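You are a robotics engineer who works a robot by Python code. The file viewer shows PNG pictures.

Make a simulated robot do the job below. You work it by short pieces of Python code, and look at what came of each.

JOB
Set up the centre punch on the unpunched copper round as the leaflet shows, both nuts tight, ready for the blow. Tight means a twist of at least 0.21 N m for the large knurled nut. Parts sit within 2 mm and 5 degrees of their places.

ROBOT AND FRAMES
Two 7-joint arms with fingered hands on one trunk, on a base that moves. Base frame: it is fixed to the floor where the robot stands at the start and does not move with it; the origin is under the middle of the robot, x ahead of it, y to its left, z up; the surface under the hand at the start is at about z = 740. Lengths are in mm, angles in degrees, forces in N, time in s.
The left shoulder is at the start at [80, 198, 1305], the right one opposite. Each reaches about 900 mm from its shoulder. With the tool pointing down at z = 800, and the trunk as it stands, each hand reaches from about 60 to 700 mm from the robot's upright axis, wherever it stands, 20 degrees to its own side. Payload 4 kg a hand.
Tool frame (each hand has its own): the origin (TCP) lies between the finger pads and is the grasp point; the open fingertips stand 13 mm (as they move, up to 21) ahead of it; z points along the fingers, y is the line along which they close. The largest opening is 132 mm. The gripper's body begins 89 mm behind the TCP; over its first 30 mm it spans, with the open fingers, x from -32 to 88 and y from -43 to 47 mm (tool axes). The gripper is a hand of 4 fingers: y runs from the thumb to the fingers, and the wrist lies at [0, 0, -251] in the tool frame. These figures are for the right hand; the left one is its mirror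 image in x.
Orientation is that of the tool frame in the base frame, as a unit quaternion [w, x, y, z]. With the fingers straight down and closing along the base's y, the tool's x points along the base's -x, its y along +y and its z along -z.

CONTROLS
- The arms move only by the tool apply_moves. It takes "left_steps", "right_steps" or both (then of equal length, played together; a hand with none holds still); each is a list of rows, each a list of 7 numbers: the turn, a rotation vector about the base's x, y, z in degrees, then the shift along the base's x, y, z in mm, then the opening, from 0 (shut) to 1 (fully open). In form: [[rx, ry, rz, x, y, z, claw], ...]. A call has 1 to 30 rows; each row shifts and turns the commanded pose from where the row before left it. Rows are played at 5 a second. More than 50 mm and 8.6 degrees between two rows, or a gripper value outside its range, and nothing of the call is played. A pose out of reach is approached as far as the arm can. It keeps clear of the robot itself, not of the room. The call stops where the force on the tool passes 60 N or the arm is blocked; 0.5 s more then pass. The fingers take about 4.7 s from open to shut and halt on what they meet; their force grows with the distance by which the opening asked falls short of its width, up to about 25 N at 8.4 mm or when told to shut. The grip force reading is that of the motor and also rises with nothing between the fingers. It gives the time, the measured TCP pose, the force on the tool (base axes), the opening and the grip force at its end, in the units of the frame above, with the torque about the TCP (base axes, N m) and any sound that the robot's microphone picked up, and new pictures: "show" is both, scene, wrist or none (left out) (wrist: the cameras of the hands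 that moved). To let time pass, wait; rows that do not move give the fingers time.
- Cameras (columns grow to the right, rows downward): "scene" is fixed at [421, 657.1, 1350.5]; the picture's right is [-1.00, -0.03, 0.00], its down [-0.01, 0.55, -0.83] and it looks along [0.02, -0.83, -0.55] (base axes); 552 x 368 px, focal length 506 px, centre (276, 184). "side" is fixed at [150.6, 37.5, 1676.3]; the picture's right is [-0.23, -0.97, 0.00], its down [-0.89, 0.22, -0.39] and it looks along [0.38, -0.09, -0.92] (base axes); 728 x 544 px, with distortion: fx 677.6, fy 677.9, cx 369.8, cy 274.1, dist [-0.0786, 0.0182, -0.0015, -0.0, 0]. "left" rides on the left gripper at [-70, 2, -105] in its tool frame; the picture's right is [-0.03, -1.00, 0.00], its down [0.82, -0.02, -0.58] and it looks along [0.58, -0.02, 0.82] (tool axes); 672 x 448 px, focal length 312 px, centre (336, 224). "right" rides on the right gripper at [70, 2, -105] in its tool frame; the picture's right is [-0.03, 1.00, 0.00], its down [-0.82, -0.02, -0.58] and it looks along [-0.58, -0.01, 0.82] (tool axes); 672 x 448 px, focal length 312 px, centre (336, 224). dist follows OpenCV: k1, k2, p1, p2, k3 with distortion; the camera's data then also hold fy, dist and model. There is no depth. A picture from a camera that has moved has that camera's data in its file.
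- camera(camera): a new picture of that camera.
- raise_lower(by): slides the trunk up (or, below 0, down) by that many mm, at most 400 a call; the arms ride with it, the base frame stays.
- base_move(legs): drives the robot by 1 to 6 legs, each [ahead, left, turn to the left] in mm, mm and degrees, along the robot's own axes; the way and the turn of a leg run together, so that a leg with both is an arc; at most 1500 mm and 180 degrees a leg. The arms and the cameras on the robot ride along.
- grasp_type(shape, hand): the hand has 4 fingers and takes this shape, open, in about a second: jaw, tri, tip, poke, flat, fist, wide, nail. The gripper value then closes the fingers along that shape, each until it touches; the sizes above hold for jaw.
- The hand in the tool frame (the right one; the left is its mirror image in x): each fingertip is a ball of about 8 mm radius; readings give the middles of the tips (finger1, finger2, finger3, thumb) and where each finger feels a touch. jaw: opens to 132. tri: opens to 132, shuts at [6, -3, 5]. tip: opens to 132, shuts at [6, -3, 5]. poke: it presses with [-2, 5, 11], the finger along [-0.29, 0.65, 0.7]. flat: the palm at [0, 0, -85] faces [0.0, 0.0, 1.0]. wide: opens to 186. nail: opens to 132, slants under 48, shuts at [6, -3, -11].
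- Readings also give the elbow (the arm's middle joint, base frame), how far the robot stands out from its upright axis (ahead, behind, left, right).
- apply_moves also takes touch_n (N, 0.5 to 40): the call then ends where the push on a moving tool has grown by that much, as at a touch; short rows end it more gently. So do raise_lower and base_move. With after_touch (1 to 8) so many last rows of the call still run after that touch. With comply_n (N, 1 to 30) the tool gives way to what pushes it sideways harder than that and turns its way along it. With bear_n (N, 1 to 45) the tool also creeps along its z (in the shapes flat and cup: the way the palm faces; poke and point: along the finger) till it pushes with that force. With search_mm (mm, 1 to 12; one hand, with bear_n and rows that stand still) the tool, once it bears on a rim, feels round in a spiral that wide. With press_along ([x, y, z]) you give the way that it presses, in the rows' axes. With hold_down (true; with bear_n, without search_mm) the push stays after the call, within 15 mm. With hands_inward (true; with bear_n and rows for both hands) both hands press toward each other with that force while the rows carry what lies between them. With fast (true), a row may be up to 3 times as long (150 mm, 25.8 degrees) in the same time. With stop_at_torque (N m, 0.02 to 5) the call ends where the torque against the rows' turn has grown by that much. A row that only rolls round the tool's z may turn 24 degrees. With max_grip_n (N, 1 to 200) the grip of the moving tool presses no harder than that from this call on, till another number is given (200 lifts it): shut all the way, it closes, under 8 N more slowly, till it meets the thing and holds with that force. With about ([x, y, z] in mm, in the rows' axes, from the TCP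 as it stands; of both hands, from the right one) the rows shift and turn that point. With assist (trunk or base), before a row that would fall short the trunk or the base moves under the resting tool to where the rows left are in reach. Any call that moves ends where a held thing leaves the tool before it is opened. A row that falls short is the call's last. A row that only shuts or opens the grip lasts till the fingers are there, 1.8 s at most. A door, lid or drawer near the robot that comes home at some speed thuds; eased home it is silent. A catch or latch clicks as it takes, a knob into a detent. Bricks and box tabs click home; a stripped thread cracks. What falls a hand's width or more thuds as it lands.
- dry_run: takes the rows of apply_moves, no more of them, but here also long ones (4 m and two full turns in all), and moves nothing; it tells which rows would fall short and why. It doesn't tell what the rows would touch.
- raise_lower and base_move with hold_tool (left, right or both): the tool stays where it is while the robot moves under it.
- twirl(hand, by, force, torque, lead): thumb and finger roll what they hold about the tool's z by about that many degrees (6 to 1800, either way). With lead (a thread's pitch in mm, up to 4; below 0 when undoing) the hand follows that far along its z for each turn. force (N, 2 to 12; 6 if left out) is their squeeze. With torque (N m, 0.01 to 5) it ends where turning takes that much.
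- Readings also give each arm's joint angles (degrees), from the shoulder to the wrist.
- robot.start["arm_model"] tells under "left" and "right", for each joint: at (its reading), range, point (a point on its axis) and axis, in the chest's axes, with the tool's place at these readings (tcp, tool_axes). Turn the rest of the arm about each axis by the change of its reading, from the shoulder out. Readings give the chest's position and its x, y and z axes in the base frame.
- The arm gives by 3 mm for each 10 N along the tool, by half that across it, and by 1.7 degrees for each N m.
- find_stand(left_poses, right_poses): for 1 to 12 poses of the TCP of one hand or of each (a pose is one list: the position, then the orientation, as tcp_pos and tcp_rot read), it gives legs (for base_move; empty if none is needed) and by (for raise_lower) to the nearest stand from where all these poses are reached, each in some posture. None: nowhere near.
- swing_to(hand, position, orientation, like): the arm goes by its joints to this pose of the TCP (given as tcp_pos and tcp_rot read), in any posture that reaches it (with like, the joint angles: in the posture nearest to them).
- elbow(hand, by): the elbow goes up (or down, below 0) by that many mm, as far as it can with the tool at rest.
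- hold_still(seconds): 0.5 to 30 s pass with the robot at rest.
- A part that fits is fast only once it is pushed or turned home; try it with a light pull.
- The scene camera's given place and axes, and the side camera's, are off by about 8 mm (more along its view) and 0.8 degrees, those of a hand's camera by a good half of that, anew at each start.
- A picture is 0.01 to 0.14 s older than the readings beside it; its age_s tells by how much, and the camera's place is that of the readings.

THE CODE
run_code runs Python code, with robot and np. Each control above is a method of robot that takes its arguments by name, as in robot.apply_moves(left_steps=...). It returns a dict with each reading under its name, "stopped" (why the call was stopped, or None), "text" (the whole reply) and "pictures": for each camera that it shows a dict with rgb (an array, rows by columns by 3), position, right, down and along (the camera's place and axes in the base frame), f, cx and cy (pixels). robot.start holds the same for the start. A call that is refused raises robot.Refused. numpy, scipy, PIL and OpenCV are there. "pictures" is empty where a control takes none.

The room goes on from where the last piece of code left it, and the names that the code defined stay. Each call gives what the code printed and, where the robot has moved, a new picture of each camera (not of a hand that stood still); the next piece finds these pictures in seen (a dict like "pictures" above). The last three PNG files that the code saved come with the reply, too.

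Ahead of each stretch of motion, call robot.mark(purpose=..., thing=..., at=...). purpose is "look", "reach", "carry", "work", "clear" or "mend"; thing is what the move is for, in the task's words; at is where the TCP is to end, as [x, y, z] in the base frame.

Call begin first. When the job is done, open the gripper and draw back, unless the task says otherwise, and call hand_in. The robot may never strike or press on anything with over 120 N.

Request:
begin()

```text
The code runs in /workdir/runs/start0.
clock: 0.0
left_tcp_pos: [366.1, 129.3, 963.5]
left_tcp_rot: [0.002, 0.0, 1.0, 0.0]
left_ft_force: [0.3, 0.0, -0.2]
left_torque: [0.01, -0.02, 0.03]
left_gripper_width: 131.8
left_grasp_force: 0.0
left_shape: jaw
left_fingertips: [[-17.7, 74.2, 4.9], [18.3, 73.9, 5.4], [18.3, -74.1, 5.7], [-17.7, -74.2, 4.4]]
left_joint angles: [-13.3, -52.6, 95.1, 75.8, 105.8, 163.9, -150.8]
left_elbow: [87.6, 195.5, 1103.5]
right_tcp_pos: [346.2, -176.4, 965.0]
right_tcp_rot: [0.001, 0.0, 1.0, 0.001]
right_ft_force: [0.1, -0.1, -0.4]
right_torque: [0.01, -0.01, -0.02]
right_gripper_width: 131.7
right_grasp_force: 0.1
right_shape: jaw
right_fingertips: [[17.7, 73.1, 5.4], [-18.1, 74.4, 4.9], [-18.4, -74.2, 4.5], [17.8, -74.2, 4.8]]
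right_joint angles: [-4.6, -60.3, 95.1, 83.4, 105.8, 163.9, 20.4]
right_elbow: [62.8, -198.1, 1103.3]
trunk travel left (down, up): [-714.0, 126.0]
robot x, y, heading: [-0.6, 2.8, 0.3]
stands out: [460.0, 275.0, 293.0, 275.0]
chest position: [0.6, -0.8, 1303.8]
chest axes: [[1.0, 0.0, -0.0008], [0.0, 1.0, 0.0001], [0.0008, -0.0001, 1.0]]
at 0 s; pictures: scene, right, left, side
```

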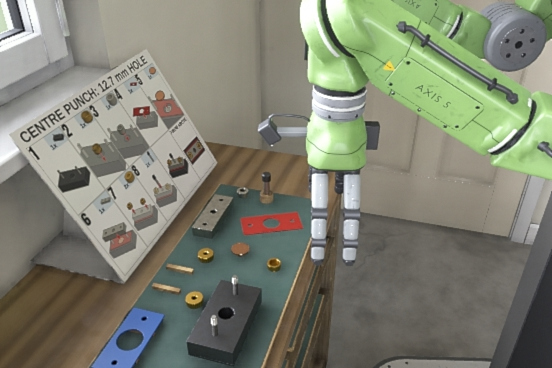

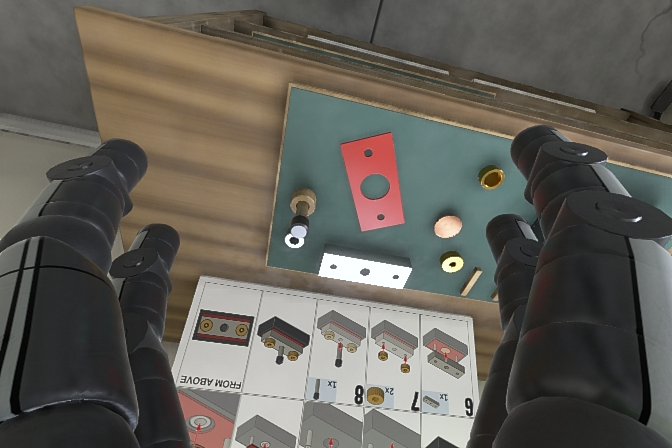

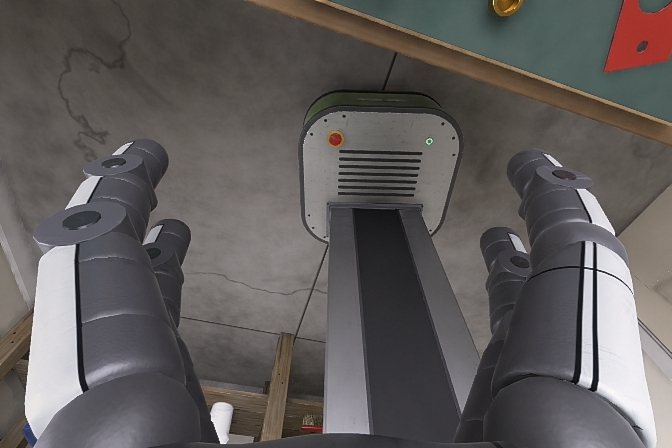

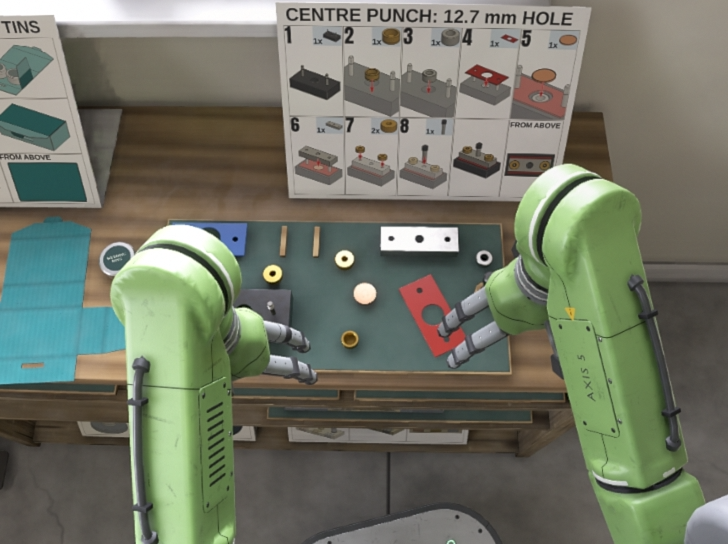

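```python
from PIL import Image
import cv2, json
print(robot.start.keys())
P=robot.start['pictures']
for k,v in P.items():
    print(k,{a:(b if a!='rgb' else b.shape) for a,b in v.items()})
def crop(p,box,s,name):
    im=Image.fromarray(p['rgb']).crop(box)
    im=im.resize((int(im.width*s),int(im.height*s)),Image.LANCZOS); im.save(name)
crop(P['side'],(270,0,600,205),4,'a.png')
crop(P['side'],(160,205,530,390),4,'b.png')
crop(P['scene'],(0,40,320,368),4,'c.png')
print(robot.start['arm_model'])
```

```text
dict_keys(['stopped', 'text', 'clock', 'left_tcp_pos', 'left_tcp_rot', 'left_ft_force', 'left_torque', 'left_gripper_width', 'left_grasp_force', 'left_shape', 'left_fingertips', 'left_joint angles', 'left_elbow', 'right_tcp_pos', 'right_tcp_rot', 'right_ft_force', 'right_torque', 'right_gripper_width', 'right_grasp_force', 'right_shape', 'right_fingertips', 'right_joint angles', 'right_elbow', 'trunk travel left (down, up)', 'robot x, y, heading', 'stands out', 'chest position', 'chest axes', 'pictures', 'arm_model'])
scene {'position': array([ 421. ,  657.1, 1350.5]), 'right': array([-0.9997, -0.0259,  0.    ]), 'down': array([-0.0143,  0.5537, -0.8326]), 'along': array([ 0.0215, -0.8323, -0.5539]), 'f': 505.5, 'cx': 276.0, 'cy': 184.0, 'age_s': 0.104, 'rgb': (368, 552, 3)}
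right {'position': array([ 275.8, -173.8, 1070. ]), 'right': array([2.520e-02, 9.997e-01, 9.000e-04]), 'down': array([ 0.815 , -0.0211,  0.5792]), 'along': array([ 0.579 , -0.0139, -0.8152]), 'f': 311.8, 'cx': 336.0, 'cy': 224.0, 'age_s': 0.039, 'rgb': (448, 672, 3)}
left {'position': array([ 434.3,  131.4, 1070.1]), 'right': array([ 0.0255, -0.9997,  0.0018]), 'down': array([-0.8174, -0.0199,  0.5757]), 'along': array([-0.5755, -0.0161, -0.8177]), 'f': 311.8, 'cx': 336.0, 'cy': 224.0, 'age_s': 0.036, 'rgb': (448, 672, 3)}
side {'position': array([ 150.6,   37.5, 1676.3]), 'right': array([-0.2349, -0.972 ,  0.    ]), 'down': array([-0.8943,  0.2161, -0.3918]), 'along': array([ 0.3808, -0.092 , -0.9201]), 'f': 677.6, 'cx': 369.8, 'cy': 274.1, 'fy': 677.9, 'dist': array([-0.0786,  0.0182, -0.0015, -0.    ,  0.    ]), 'model': 'radial', 'age_s': 0.06, 'rgb': (544, 728, 3)}
{'left': {'at': [-13.33, -52.64, 95.11, 75.78, 105.83, 163.86, -150.84], 'range': [[-107.0, 107.0], [-66.0, 124.0], [-26.0, 95.0], [2.0, 147.0], [-164.0, 164.0], [-164.0, 164.0], [-172.0, 172.0]], 'point': [[78.9, 197.6, 100.2], [79.0, 197.6, 0.2], [-50.8, 228.4, -101.8], [85.4, 196.1, -201.3], [185.7, 172.4, -186.7], [363.5, 130.2, -88.4], [363.8, 130.2, -158.4]], 'axis': [[-0.0008, 0.0001, 1.0], [-0.2305, -0.9731, -0.0001], [-0.2305, -0.9731, -0.0001], [-0.2305, -0.9731, -0.0001], [-0.8568, 0.203, -0.474], [-0.7584, 0.4223, 0.4966], [-0.0042, 0.001, 1.0]], 'slides': [False, False, False, False, False, False, False], 'tcp': [364.6, 130.0, -339.7], 'tool_axes': [[-1.0, -0.0001, -0.0042], [-0.0001, 1.0, -0.001], [0.0042, -0.001, -1.0]]}, 'right': {'at': [-4.59, -60.31, 95.11, 83.38, 105.84, 163.86, 20.43], 'range': [[-107.0, 107.0], [-66.0, 124.0], [-26.0, 95.0], [2.0, 147.0], [-164.0, 164.0], [-164.0, 164.0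], [-172.0, 172.0]], 'point': [[78.9, -197.4, 100.3], [79.0, -197.4, 0.2], [-66.4, -209.1, -83.1], [58.8, -199.1, -200.3], [161.5, -190.8, -185.9], [343.7, -176.2, -87.7], [343.9, -176.2, -157.7]], 'axis': [[0.0008, -0.0001, -1.0], [0.08, -0.9968, 0.0001], [0.08, -0.9968, 0.0001], [0.08, -0.9968, 0.0001], [0.8782, 0.0705, 0.473], [0.8132, 0.3023, -0.4974], [0.0033, 0.0004, -1.0]], 'slides': [False, False, False, False, False, False, False], 'tcp': [344.5, -176.1, -339.1], 'tool_axes': [[-1.0, 0.0002, -0.0033], [0.0002, 1.0, 0.0004], [0.0033, 0.0004, -1.0]]}}
at 0 s; pictures: a.png, b.png, c.png
```

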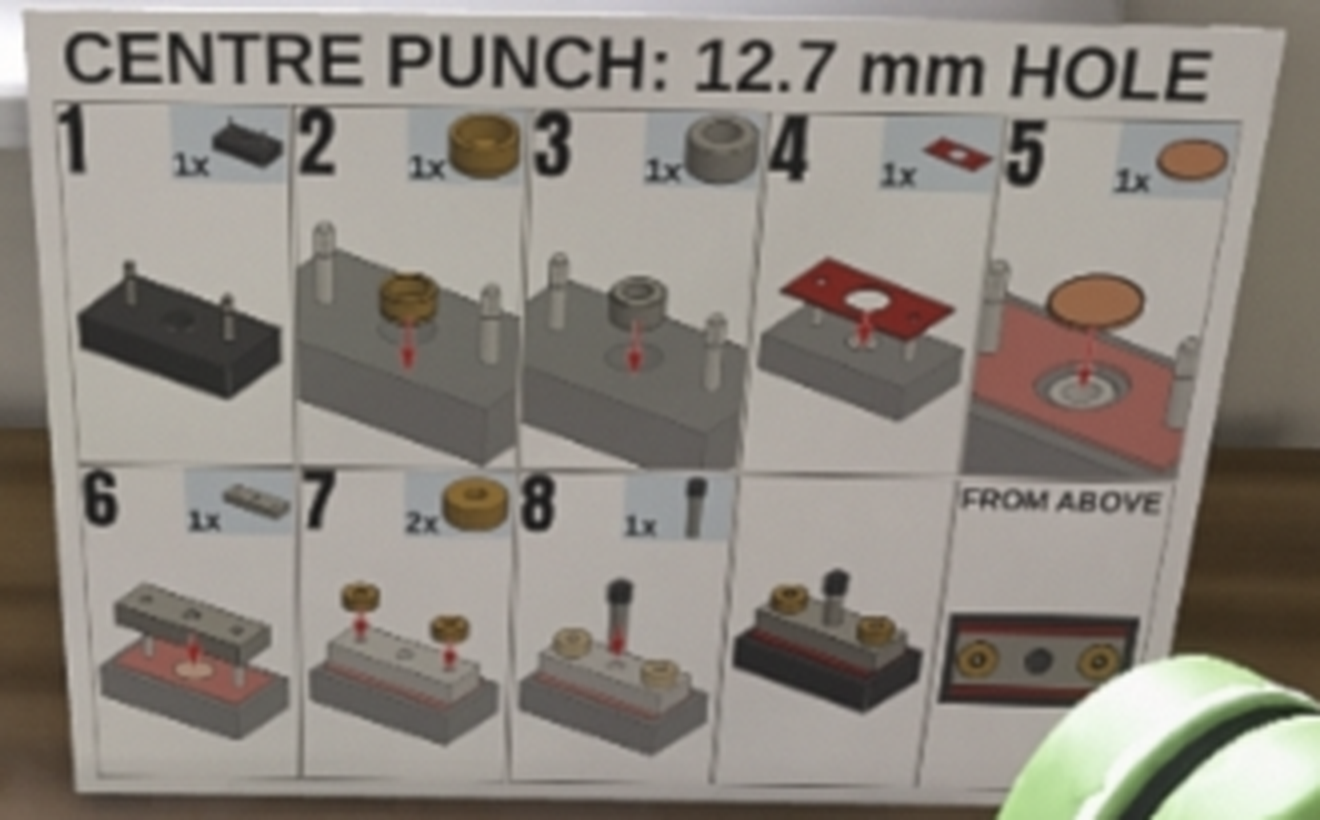

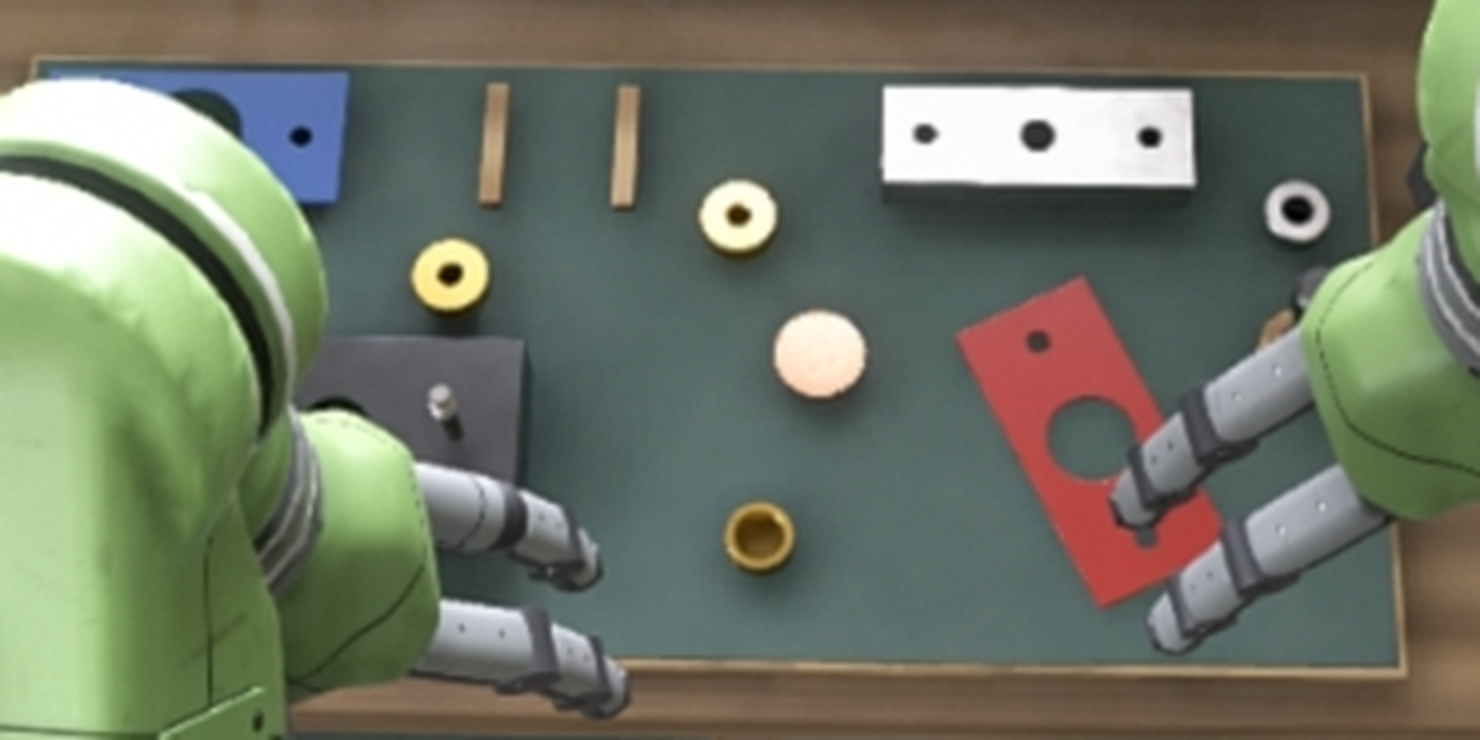

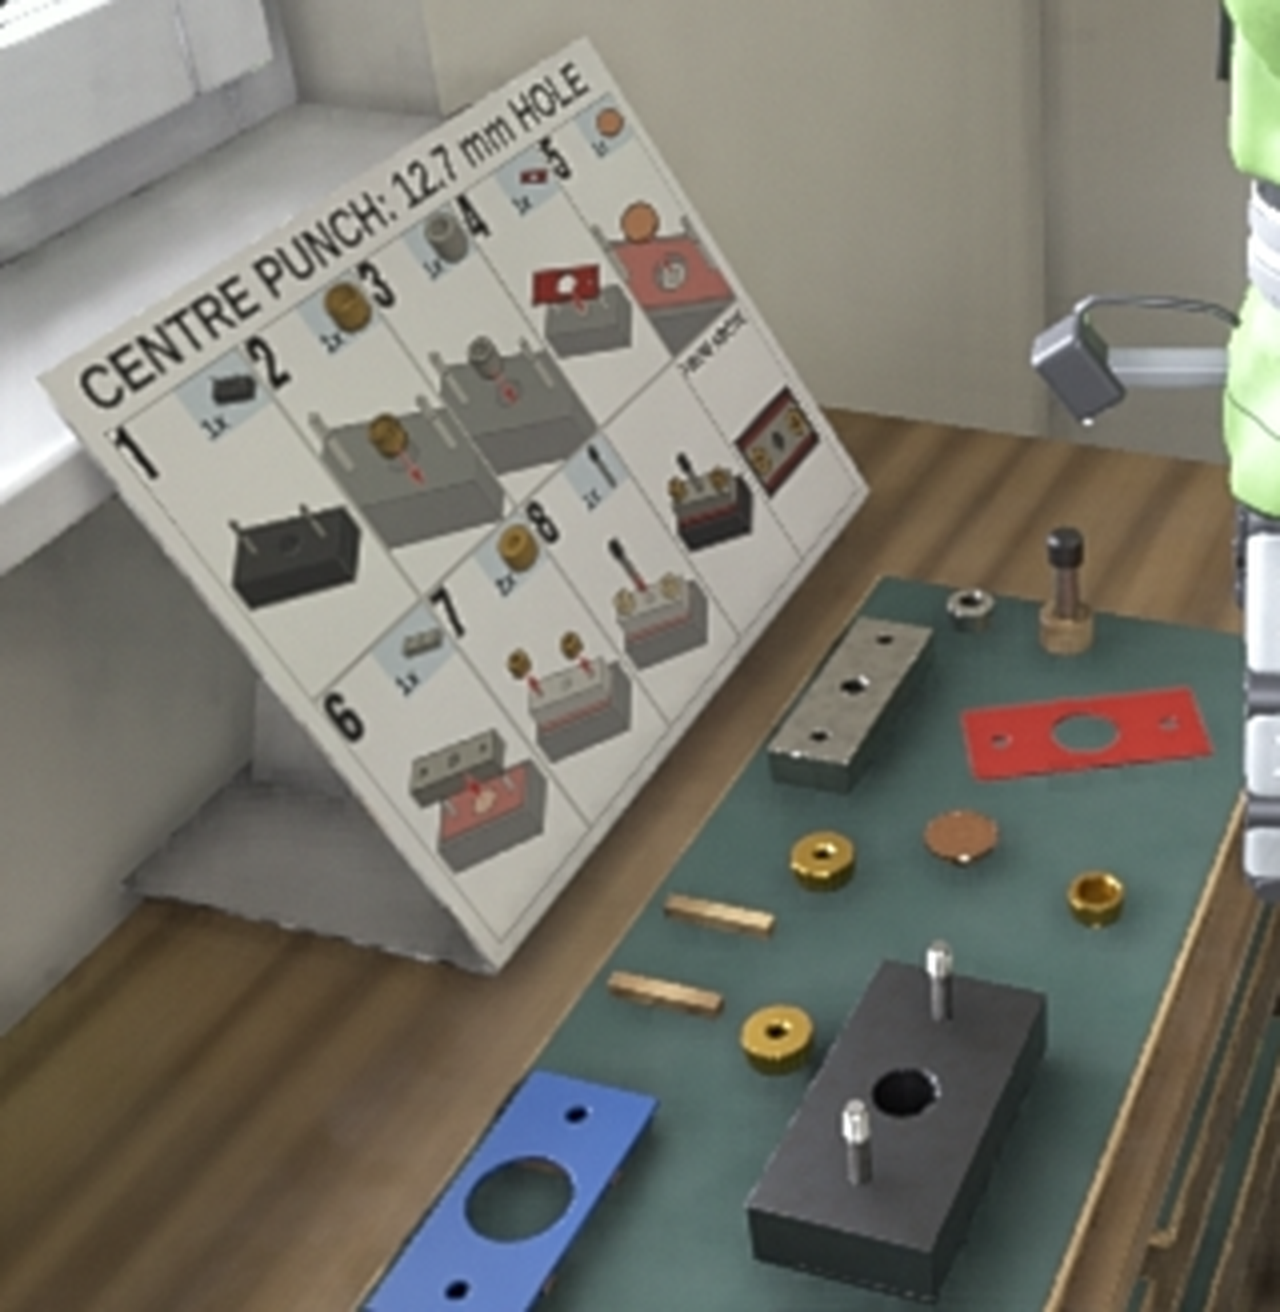

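```python
def avg(cam,n=8):
    ps=[robot.camera(camera=cam)['pictures'][cam] for i in range(n)]
    p=dict(ps[-1]); p['rgb']=np.clip(np.mean([q['rgb'].astype(float) for q in ps],0)+.5,0,255).astype(np.uint8)
    return p
A0={c:avg(c) for c in ['scene','side','right','left']}
crop(A0['right'],(260,110,540,310),5,'a.png')
crop(A0['scene'],(180,160,320,290),9,'b.png')
crop(A0['scene'],(80,250,280,368),7,'c.png')
```

```text
at 0 s; pictures: a.png, b.png, c.png
```

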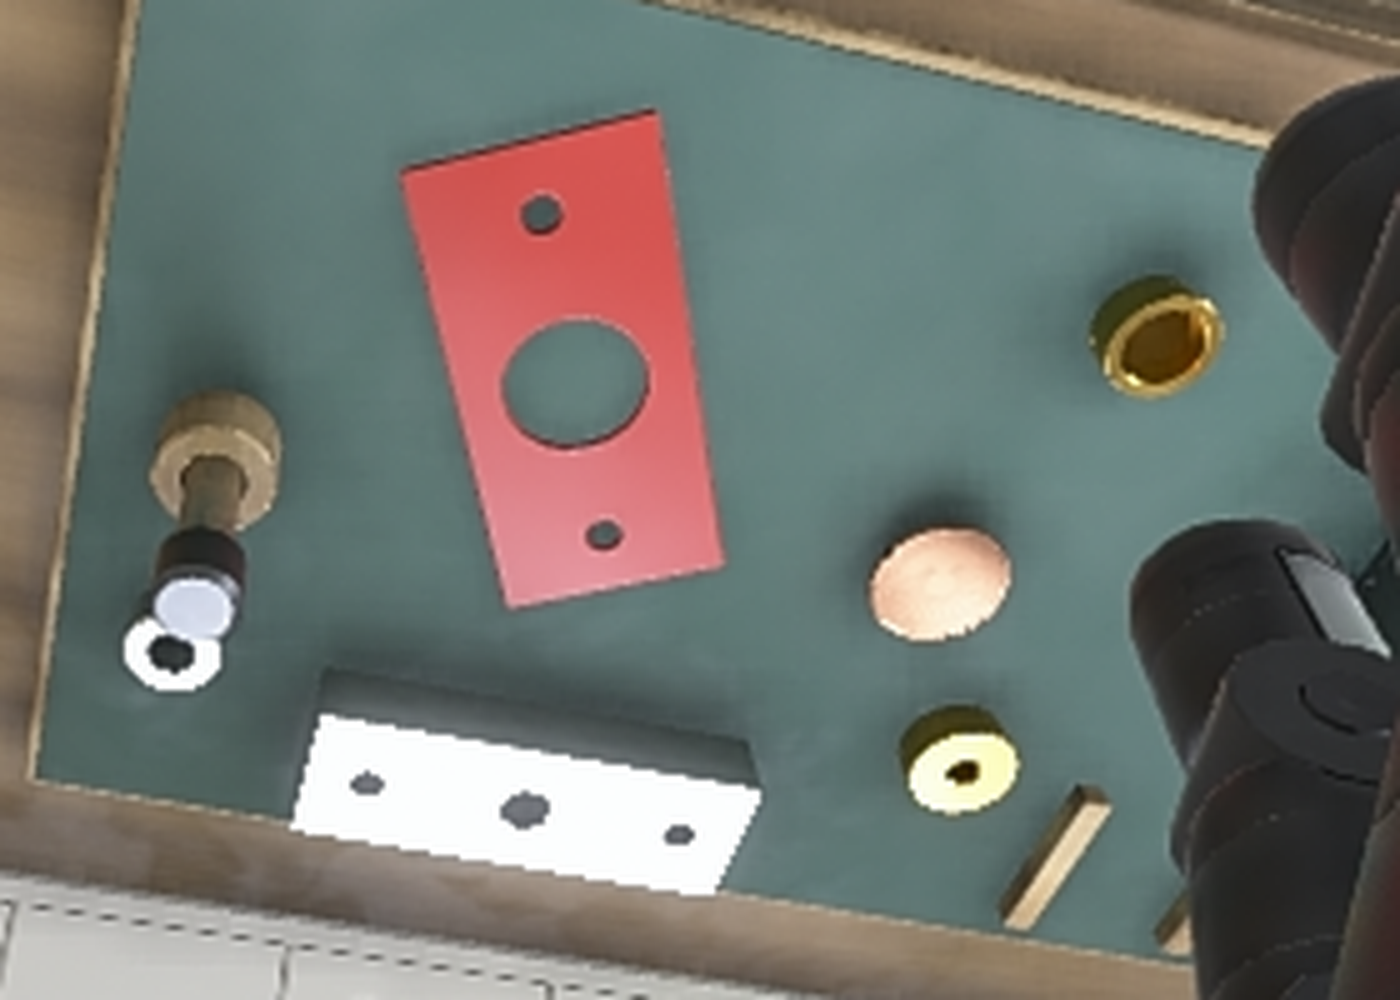

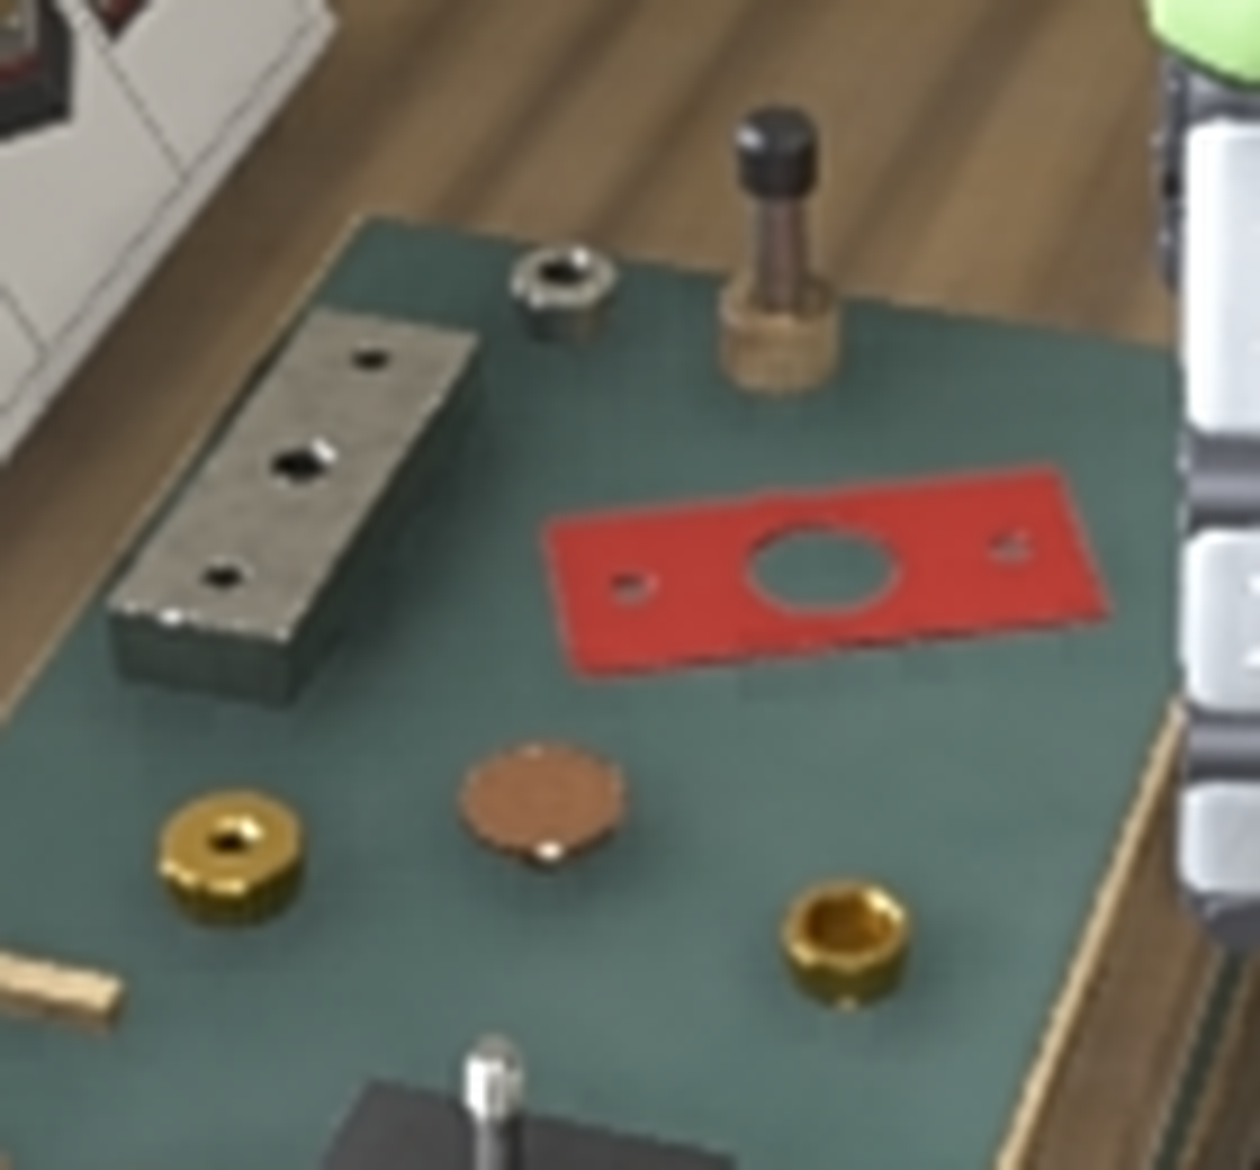

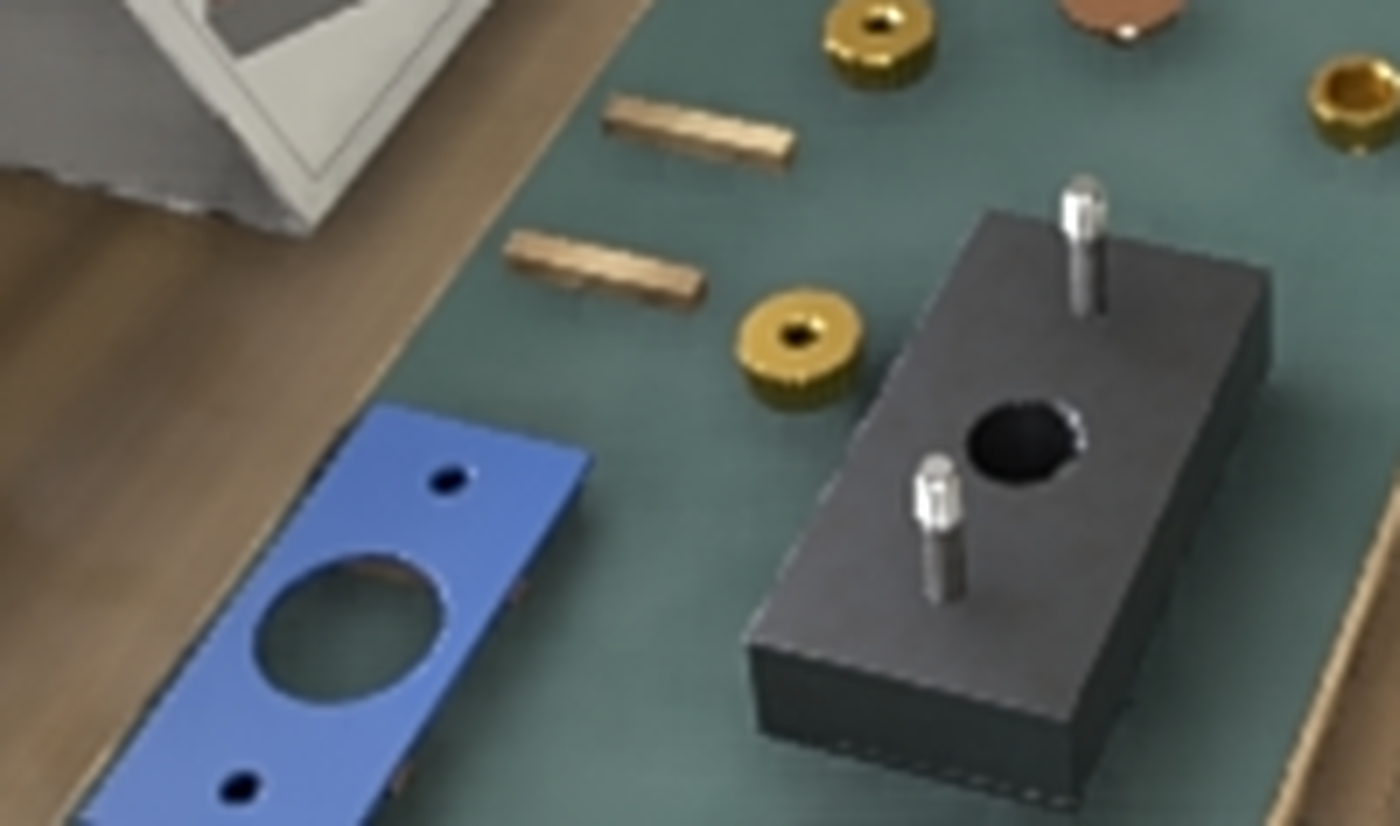

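```python
from scipy.spatial.transform import Rotation as Rot
from scipy.optimize import least_squares
np.set_printoptions(precision=2,suppress=True,linewidth=160)
def camR(p): 
    R=np.array([p['right'],p['down'],p['along']],float).T
    u,s,vt=np.linalg.svd(R); return u@vt
# pixel coords: continuous, (0,0) is the corner of the picture, i.e. pixel centre = index+0.5
def ray(p,uv):
    fy=p.get('fy',p['f'])
    x=(uv[0]-p['cx'])/p['f']; y=(uv[1]-p['cy'])/fy
    if 'dist' in p:
        x,y=cv2.undistortPoints(np.array([[[x,y]]],float),np.eye(3),np.array(p['dist'],float))[0,0]
    d=camR(p)@np.array([x,y,1.]); return np.array(p['position'],float),d/np.linalg.norm(d)
def proj(p,X):
    X=np.atleast_2d(np.array(X,float)); c=(X-p['position'])@camR(p)
    x=c[:,0]/c[:,2]; y=c[:,1]/c[:,2]
    if 'dist' in p:
        k1,k2,p1,p2,k3=p['dist']; r2=x*x+y*y; k=1+k1*r2+k2*r2**2+k3*r2**3
        x,y=x*k+2*p1*x*y+p2*(r2+2*x*x), y*k+p1*(r2+2*y*y)+2*p2*x*y
    return np.stack([x*p['f']+p['cx'],y*p.get('fy',p['f'])+p['cy']],1)
def onz(p,uv,z):
    o,d=ray(p,uv); return o+d*(z-o[2])/d[2]
def tri(obs):
    A=np.zeros((3,3));b=np.zeros(3)
    for p,uv in obs:
        o,d=ray(p,uv); M=np.eye(3)-np.outer(d,d); A+=M;b+=M@o
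    X=np.linalg.solve(A,b); return X,[ (proj(p,X)[0]-uv).round(1).tolist() for p,uv in obs]
r_=lambda x,y:(260+x/5,110+y/5)
s_=lambda x,y:(160+x/4,205+y/4)
c_=lambda x,y:(180+x/9,160+y/9)
c2=lambda x,y:(80+x/7,250+y/7)
F={
'redA':dict(right=r_(402,176),side=s_(1232,540),scene=c_(1058,463)),
'redB':dict(right=r_(658,113),side=s_(1103,607),scene=c_(1110,616)),
'redC':dict(right=r_(724,566),side=s_(956,334),scene=c_(579,674)),
'redD':dict(right=r_(508,609),side=s_(1083,276),scene=c_(543,521)),
'redh1':dict(right=r_(542,215),scene=c_(1010,546)),
'redh2':dict(right=r_(604,535),side=s_(1038,341),scene=c_(631,585)),
'redc':dict(right=r_(576,383),side=s_(1092,438),scene=c_(823,567)),
'barh1':dict(right=r_(367,783),side=s_(1150,136),scene=c_(370,358)),
'barc':dict(right=r_(525,809),side=s_(1038,134),scene=c_(303,462)),
'barh2':dict(right=r_(679,834),side=s_(925,133),scene=c_(224,575)),
'nut1':dict(right=r_(963,771),side=s_(738,214),scene=c_(233,837)),
'nut2':dict(side=s_(450,273),scene=c2(800,332)),
'cu':dict(right=r_(941,584),side=s_(820,353),scene=c_(543,798)),
'hold':dict(right=r_(1162,343),side=s_(760,536),scene=c_(846,924)),
'die':dict(right=r_(172,654),side=s_(1297,209),scene=c_(564,272)),
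'punch':dict(right=r_(195,607),scene=c_(777,130)),
'stud1':dict(side=s_(440,394),scene=c2(1084,185)),
'baseA':dict(side=s_(524,340),scene=c2(988,211)),
'mat':dict(right=r_(33,783),side=s_(1365,74),scene=c_(362,213)),
}
for k,v in F.items():
    X,e=tri([(A0[c],uv) for c,uv in v.items()]); print(k,X,e)
for k,uv in dict(b1=c2(988,211),b2=c2(1270,270),b3=c2(1070,722),b4=c2(748,642),h=c2(1025,441),s1=c2(1088,312),s2=c2(945,595)).items(): print(k,onz(A0['scene'],uv,775))
crop(A0['left'],(470,0,672,100),6,'a.png')
crop(A0['side'],(270,0,600,205),4,'b.png')
crop(A0['right'],(170,270,490,448),4,'c.png')
```

```text
redA [ 402.98 -170.66  735.61] [[1.1, -2.3], [0.4, 1.5], [-2.2, -1.0]]
redB [ 390.91 -116.53  734.92] [[-0.5, -1.9], [-1.1, 1.3], [-1.6, -1.0]]
redC [504.92 -90.82 740.12] [[0.1, -3.9], [-1.3, 0.5], [-2.2, -2.1]]
redD [ 517.21 -144.7   739.27] [[1.0, -4.3], [-0.5, 0.0], [-2.2, -2.0]]
redh1 [ 412.34 -139.48  735.29] [[0.8, -2.9], [-1.5, -0.8]]
redh2 [ 495.61 -121.21  739.23] [[0.7, -3.7], [-0.5, 0.2], [-2.0, -1.6]]
redc [ 454.08 -130.54  736.94] [[0.3, -3.0], [-0.6, 0.6], [-1.9, -1.3]]
barh1 [ 559.2  -181.76  757.95] [[1.8, -5.1], [-0.0, -0.1], [-2.3, -2.6]]
barc [ 568.9  -139.93  759.52] [[1.3, -4.7], [-0.4, 0.2], [-2.4, -2.6]]
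barh2 [579.42 -98.17 760.2 ] [[0.8, -4.3], [-0.7, -0.0], [-2.1, -2.5]]
nut1 [566.38 -22.17 753.27] [[-0.0, -3.3], [-1.2, 0.1], [-1.7, -2.1]]
nut2 [568.11  85.58 749.8 ] [[0.0, 0.8], [-0.7, -0.3]]
cu [506.25 -38.7  749.88] [[-0.5, -3.2], [-1.6, 0.2], [-1.5, -1.8]]
hold [442.54  -1.27 749.96] [[-1.5, -1.2], [-1.8, 0.5], [-0.6, -1.1]]
die [ 520.24 -230.13  749.32] [[2.7, -5.5], [0.6, 0.0], [-2.6, -2.5]]
punch [ 468.58 -215.53  798.94] [[2.3, -6.5], [-2.6, -2.5]]
stud1 [499.34  94.2  805.81] [[-0.0, 0.7], [-0.6, -0.3]]
baseA [527.02  63.53 767.83] [[0.0, 1.3], [-1.1, -0.5]]
mat [ 574.57 -276.54  736.45] [[2.7, -6.0], [0.2, 0.1], [-2.6, -3.2]]
b1 [523.85  71.95 775.  ]
b2 [458.56  88.82 775.  ]
b3 [491.55 211.32 775.  ]
b4 [557.76 193.82 775.  ]
h [508.04 140.09 775.  ]
s1 [498.12 102.63 775.  ]
s2 [519.87 181.13 775.  ]
at 0 s; pictures: a.png, b.png, c.png
```

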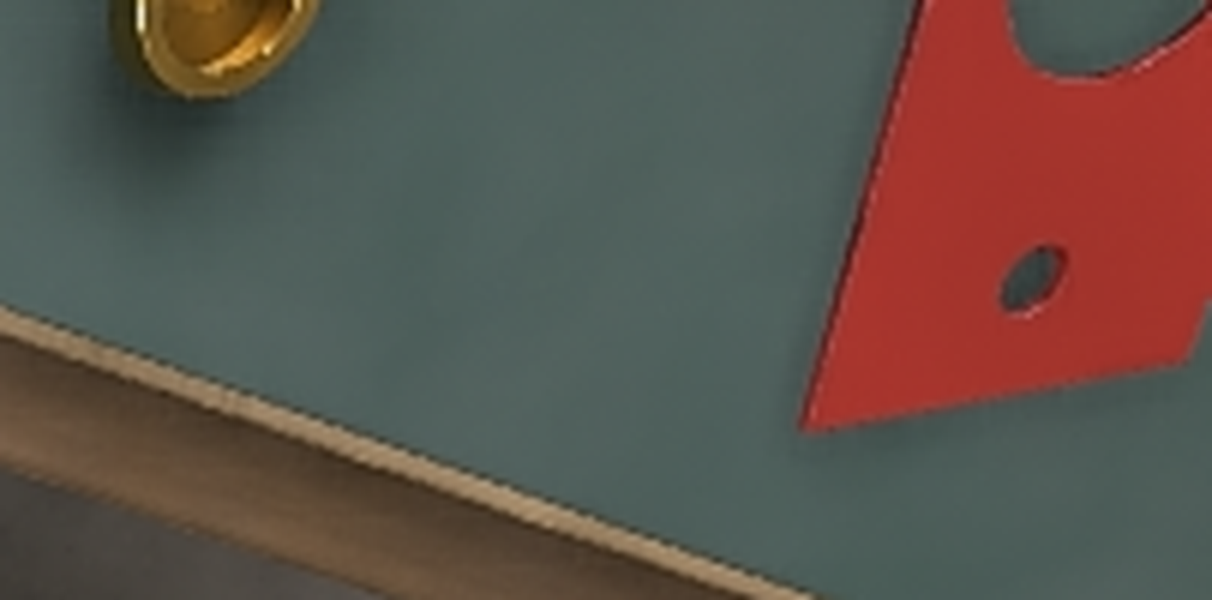

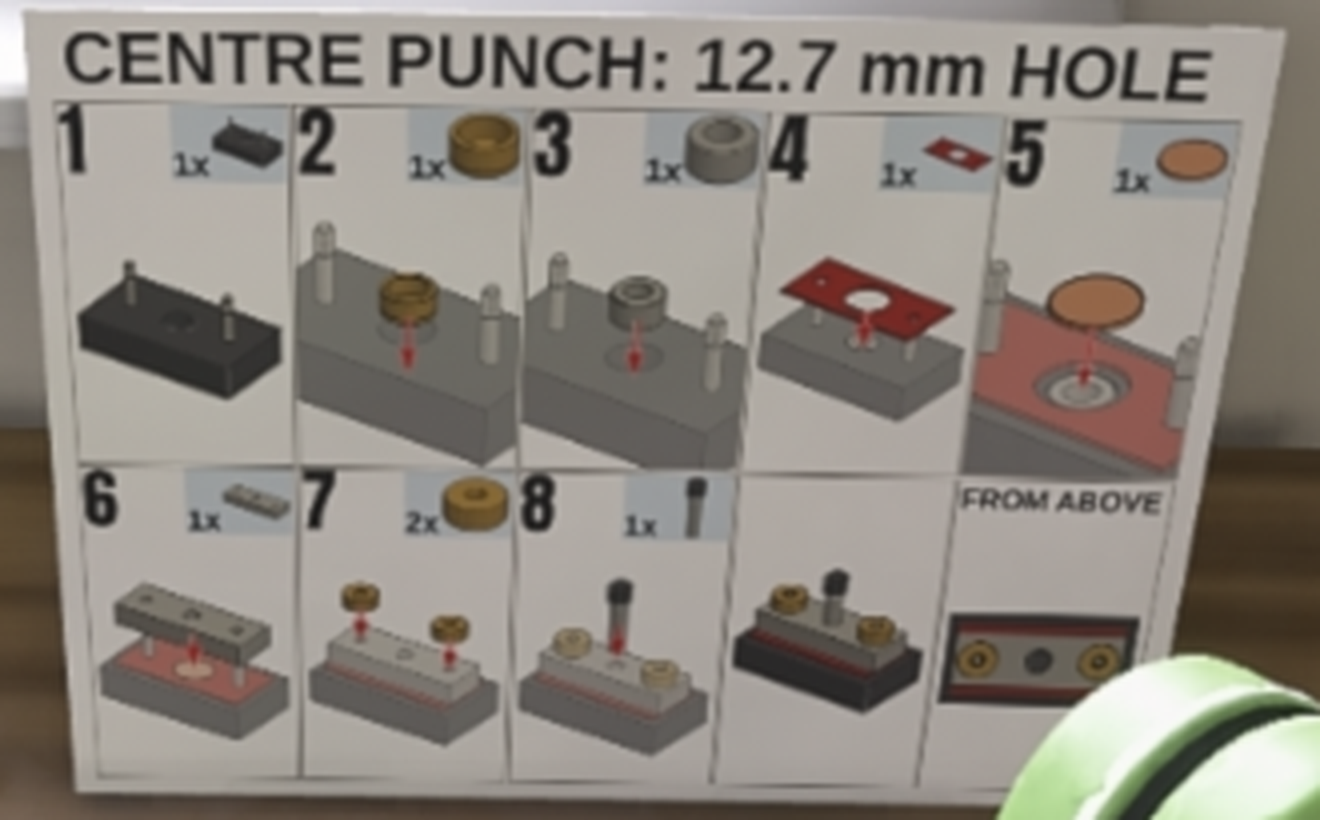

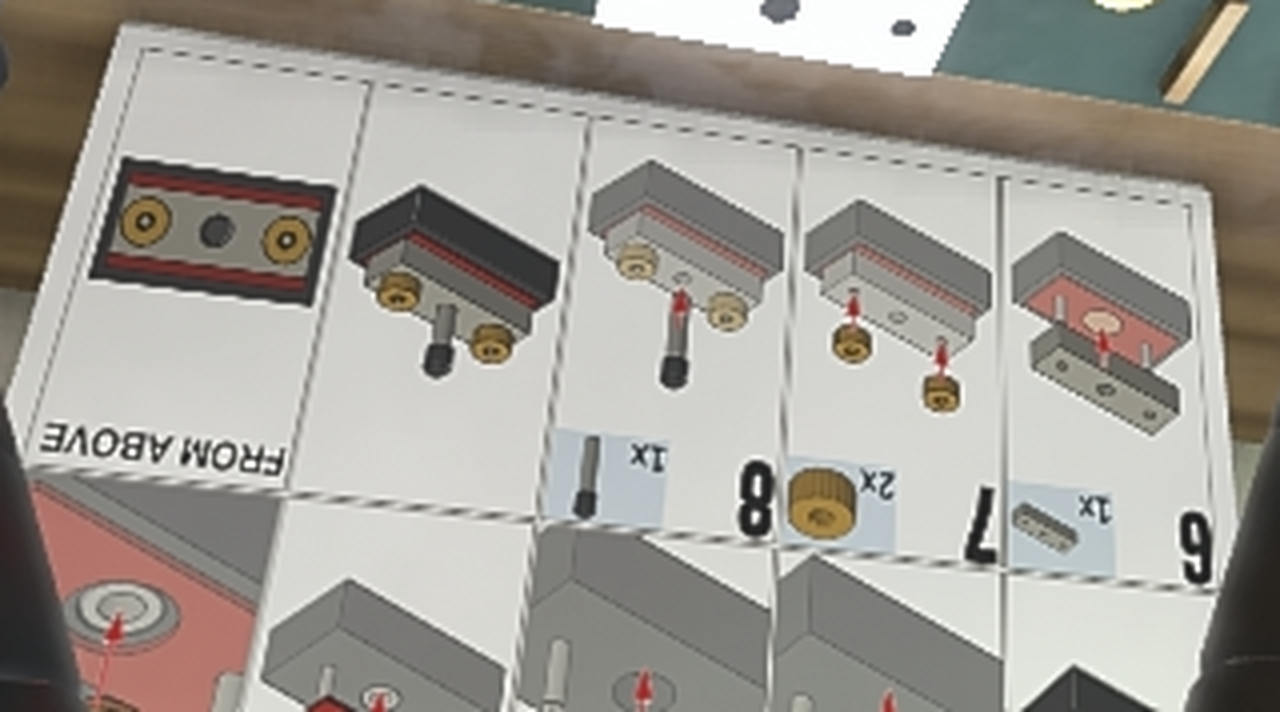

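```python
l_=lambda x,y:(470+x/6,y/6)
F['redA']['left']=l_(1187,360); F['redB']['left']=l_(805,433); F['redh1']['left']=l_(1035,280)
del F['redA']['side']
F['mat2']=dict(right=(289.5,84.0),side=s_(1407,672))
F['stick1a']=dict(right=r_(1018,923),side=s_(629,86),scene=c2(612,103))
F['stick1b']=dict(right=r_(1098,803),side=s_(623,204),scene=c2(793,142))
F['blueh']=dict(side=s_(301,135),scene=c2(450,479))
F['leafBR']=dict(right=(170+121/4,270+24/4),scene=(869/4,40+490/4))
F['leafBL']=dict(right=(170+1210/4,270+186/4),scene=(498/4,40+968/4),side=(270+76/4,793/4))
def adj(p,d):
    q=dict(p); R=camR(p)@Rot.from_rotvec(np.radians(d[3:])).as_matrix()
    q['position']=np.array(p['position'])+camR(p)@d[:3]; q['right'],q['down'],q['along']=R.T; return q
cams=['scene','side','right','left']; names=list(F)
X0=np.array([tri([(A0[c],uv) for c,uv in F[k].items()])[0] for k in names])
def res(v):
    D=v[:24].reshape(4,6); X=dict(zip(names,v[24:].reshape(-1,3))); r=[]
    C={c:adj(A0[c],D[i]) for i,c in enumerate(cams)}
    for k in names:
        for c,uv in F[k].items(): r+=list((proj(C[c],X[k])[0]-uv)/0.4)
    for i in range(4):
        s=1 if i<2 else .55
        r+=list(D[i]/(s*np.array([4.5,4.5,8,.5,.5,.5])))
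    for k in ['redA','redB','redC','redD','redh1','redh2']: r.append((X[k][2]-X['redc'][2])/.2)
    for k in ['barh1','barh2']: r.append((X[k][2]-X['barc'][2])/.2)
    r.append((X['nut1'][2]-X['nut2'][2])/.2); r.append((X['mat'][2]-X['mat2'][2])/.5)
    return np.array(r)
s=least_squares(res,np.r_[np.zeros(24),X0.ravel()],loss='soft_l1')
D0=dict(zip(cams,s.x[:24].reshape(4,6))); X=dict(zip(names,s.x[24:].reshape(-1,3)))
print(D0); 
for k in X: print(k,X[k],[(c,(proj(adj(A0[c],D0[c]),X[k])[0]-uv).round(1).tolist()) for c,uv in F[k].items()])
C0={c:adj(A0[c],D0[c]) for c in cams}
for k,uv in dict(b1=c2(988,211),b2=c2(1270,270),b3=c2(1070,722),b4=c2(748,642),h=c2(1025,441),s1=c2(1088,312),s2=c2(945,595)).items(): print(k,onz(C0['scene'],uv,X['baseA'][2]))
print(onz(C0['scene'],c2(937,465),X['stud1'][2]))
def quat(yaw):
    q=(Rot.from_euler('z',yaw,degrees=True)*Rot.from_quat([0,1,0,0])).as_quat(); return [q[3],q[0],q[1],q[2]]
for yaw in [-104,-14,0,30,76]:
    r=robot.find_stand(right_poses=[[520,178,800]+quat(yaw),[508,135,770]+quat(yaw),[508,135,860]+quat(yaw),[569,-140,750]+quat(yaw),[520,-230,740]+quat(yaw),[442,0,740]+quat(yaw)])
    print(yaw,r['text'])
```

```text
{'scene': array([ 1.55, -1.35, -3.51,  0.95, -0.15, -0.43]), 'side': array([ 1.24, -0.24, -2.29,  0.14,  0.12,  0.1 ]), 'right': array([ 0.81,  0.24,  6.35, -0.02,  0.  ,  0.32]), 'left': array([ 0.43,  0.33,  0.44, -0.04,  0.02, -0.  ])}
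redA [ 400.27 -170.92  754.41] [('right', [-0.1, -0.2]), ('scene', [-0.3, 0.6]), ('left', [0.0, -0.0])]
redB [ 388.82 -118.69  754.31] [('right', [0.0, -0.0]), ('side', [-0.3, 0.0]), ('scene', [-0.1, -0.4]), ('left', [0.1, 0.1])]
redC [501.66 -94.5  754.36] [('right', [-0.1, -0.2]), ('side', [-0.3, 0.1]), ('scene', [-0.4, -0.4])]
redD [ 513.26 -146.8   754.36] [('right', [0.0, -0.1]), ('side', [0.0, -0.2]), ('scene', [0.1, 0.0])]
redh1 [ 410.05 -141.66  754.37] [('right', [-0.1, 0.1]), ('scene', [0.1, -0.0]), ('left', [-0.1, -0.0])]
redh2 [ 491.98 -123.95  754.35] [('right', [0.1, 0.0]), ('side', [0.2, -0.1]), ('scene', [0.1, 0.1])]
redc [ 450.56 -132.59  754.36] [('right', [0.0, 0.3]), ('side', [0.1, 0.1]), ('scene', [0.2, -0.0])]
barh1 [ 554.99 -183.23  771.65] [('right', [0.1, 0.1]), ('side', [0.1, -0.1]), ('scene', [0.1, 0.1])]
barc [ 565.35 -142.72  771.65] [('right', [0.0, -0.0]), ('side', [0.1, 0.1]), ('scene', [-0.2, 0.1])]
barh2 [ 575.95 -101.93  771.64] [('right', [0.1, 0.1]), ('side', [0.1, -0.0]), ('scene', [0.0, 0.0])]
nut1 [563.67 -27.46 763.45] [('right', [0.1, 0.1]), ('side', [0.1, 0.1]), ('scene', [-0.1, 0.1])]
nut2 [565.84  81.07 763.45] [('side', [-0.0, -0.1]), ('scene', [0.1, 0.0])]
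cu [503.45 -43.7  762.09] [('right', [-0.1, -0.0]), ('side', [-0.2, -0.1]), ('scene', [0.1, -0.1])]
hold [440.56  -7.17 762.25] [('right', [0.0, 0.3]), ('side', [0.1, 0.0]), ('scene', [0.5, 0.3])]
die [ 515.76 -229.5   765.76] [('right', [0.2, -0.1]), ('side', [0.2, -0.1]), ('scene', [-0.1, -0.0])]
punch [ 464.8  -214.46  815.49] [('right', [0.0, -0.1]), ('scene', [-0.1, -0.1])]
stud1 [497.52  89.8  819.09] [('side', [-0.0, -0.2]), ('scene', [0.2, 0.1])]
baseA [525.    59.29 782.01] [('side', [0.0, 0.3]), ('scene', [-0.3, -0.1])]
mat [ 569.79 -275.21  752.15] [('right', [-0.2, -0.2]), ('side', [-0.5, -0.0]), ('scene', [-0.1, -0.3])]
mat2 [ 340.56 -217.01  752.16] [('right', [-0.0, 0.1]), ('side', [-0.0, 0.1])]
stick1a [627.08   1.05 759.65] [('right', [-0.1, 0.0]), ('side', [-0.1, 0.3]), ('scene', [-0.2, -0.1])]
stick1b [579.9   13.13 759.36] [('right', [0.1, -0.2]), ('side', [0.1, -0.0]), ('scene', [-0.2, -0.1])]
blueh [635.6  125.73 761.54] [('side', [0.0, 0.1]), ('scene', [-0.1, -0.0])]
leafBR [ 589.08 -372.85  747.8 ] [('right', [-0.0, 0.1]), ('scene', [0.1, 0.1])]
leafBL [694.17  33.36 746.5 ] [('right', [-0.1, 0.1]), ('scene', [0.4, 0.2]), ('side', [-0.1, -0.2])]
b1 [524.54  59.53 782.01]
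b2 [458.51  76.14 782.01]
b3 [490.75 201.78 782.01]
b4 [557.45 184.6  782.01]
h [507.97 129.22 782.01]
s1 [498.31  90.74 782.01]
s2 [519.49 171.27 782.01]
[518.94 170.53 819.09]
-104 legs: [[75.0, 150.0, 0.0]]
by: 0.0
-14 legs: [[75.0, 150.0, 0.0]]
by: 0.0
0 legs: [[75.0, 150.0, 0.0]]
by: 0.0
30 legs: [[75.0, 150.0, 0.0]]
by: 0.0
76 legs: [[75.0, 150.0, 0.0]]
by: 0.0
at 0 s; pictures: scene, side
```

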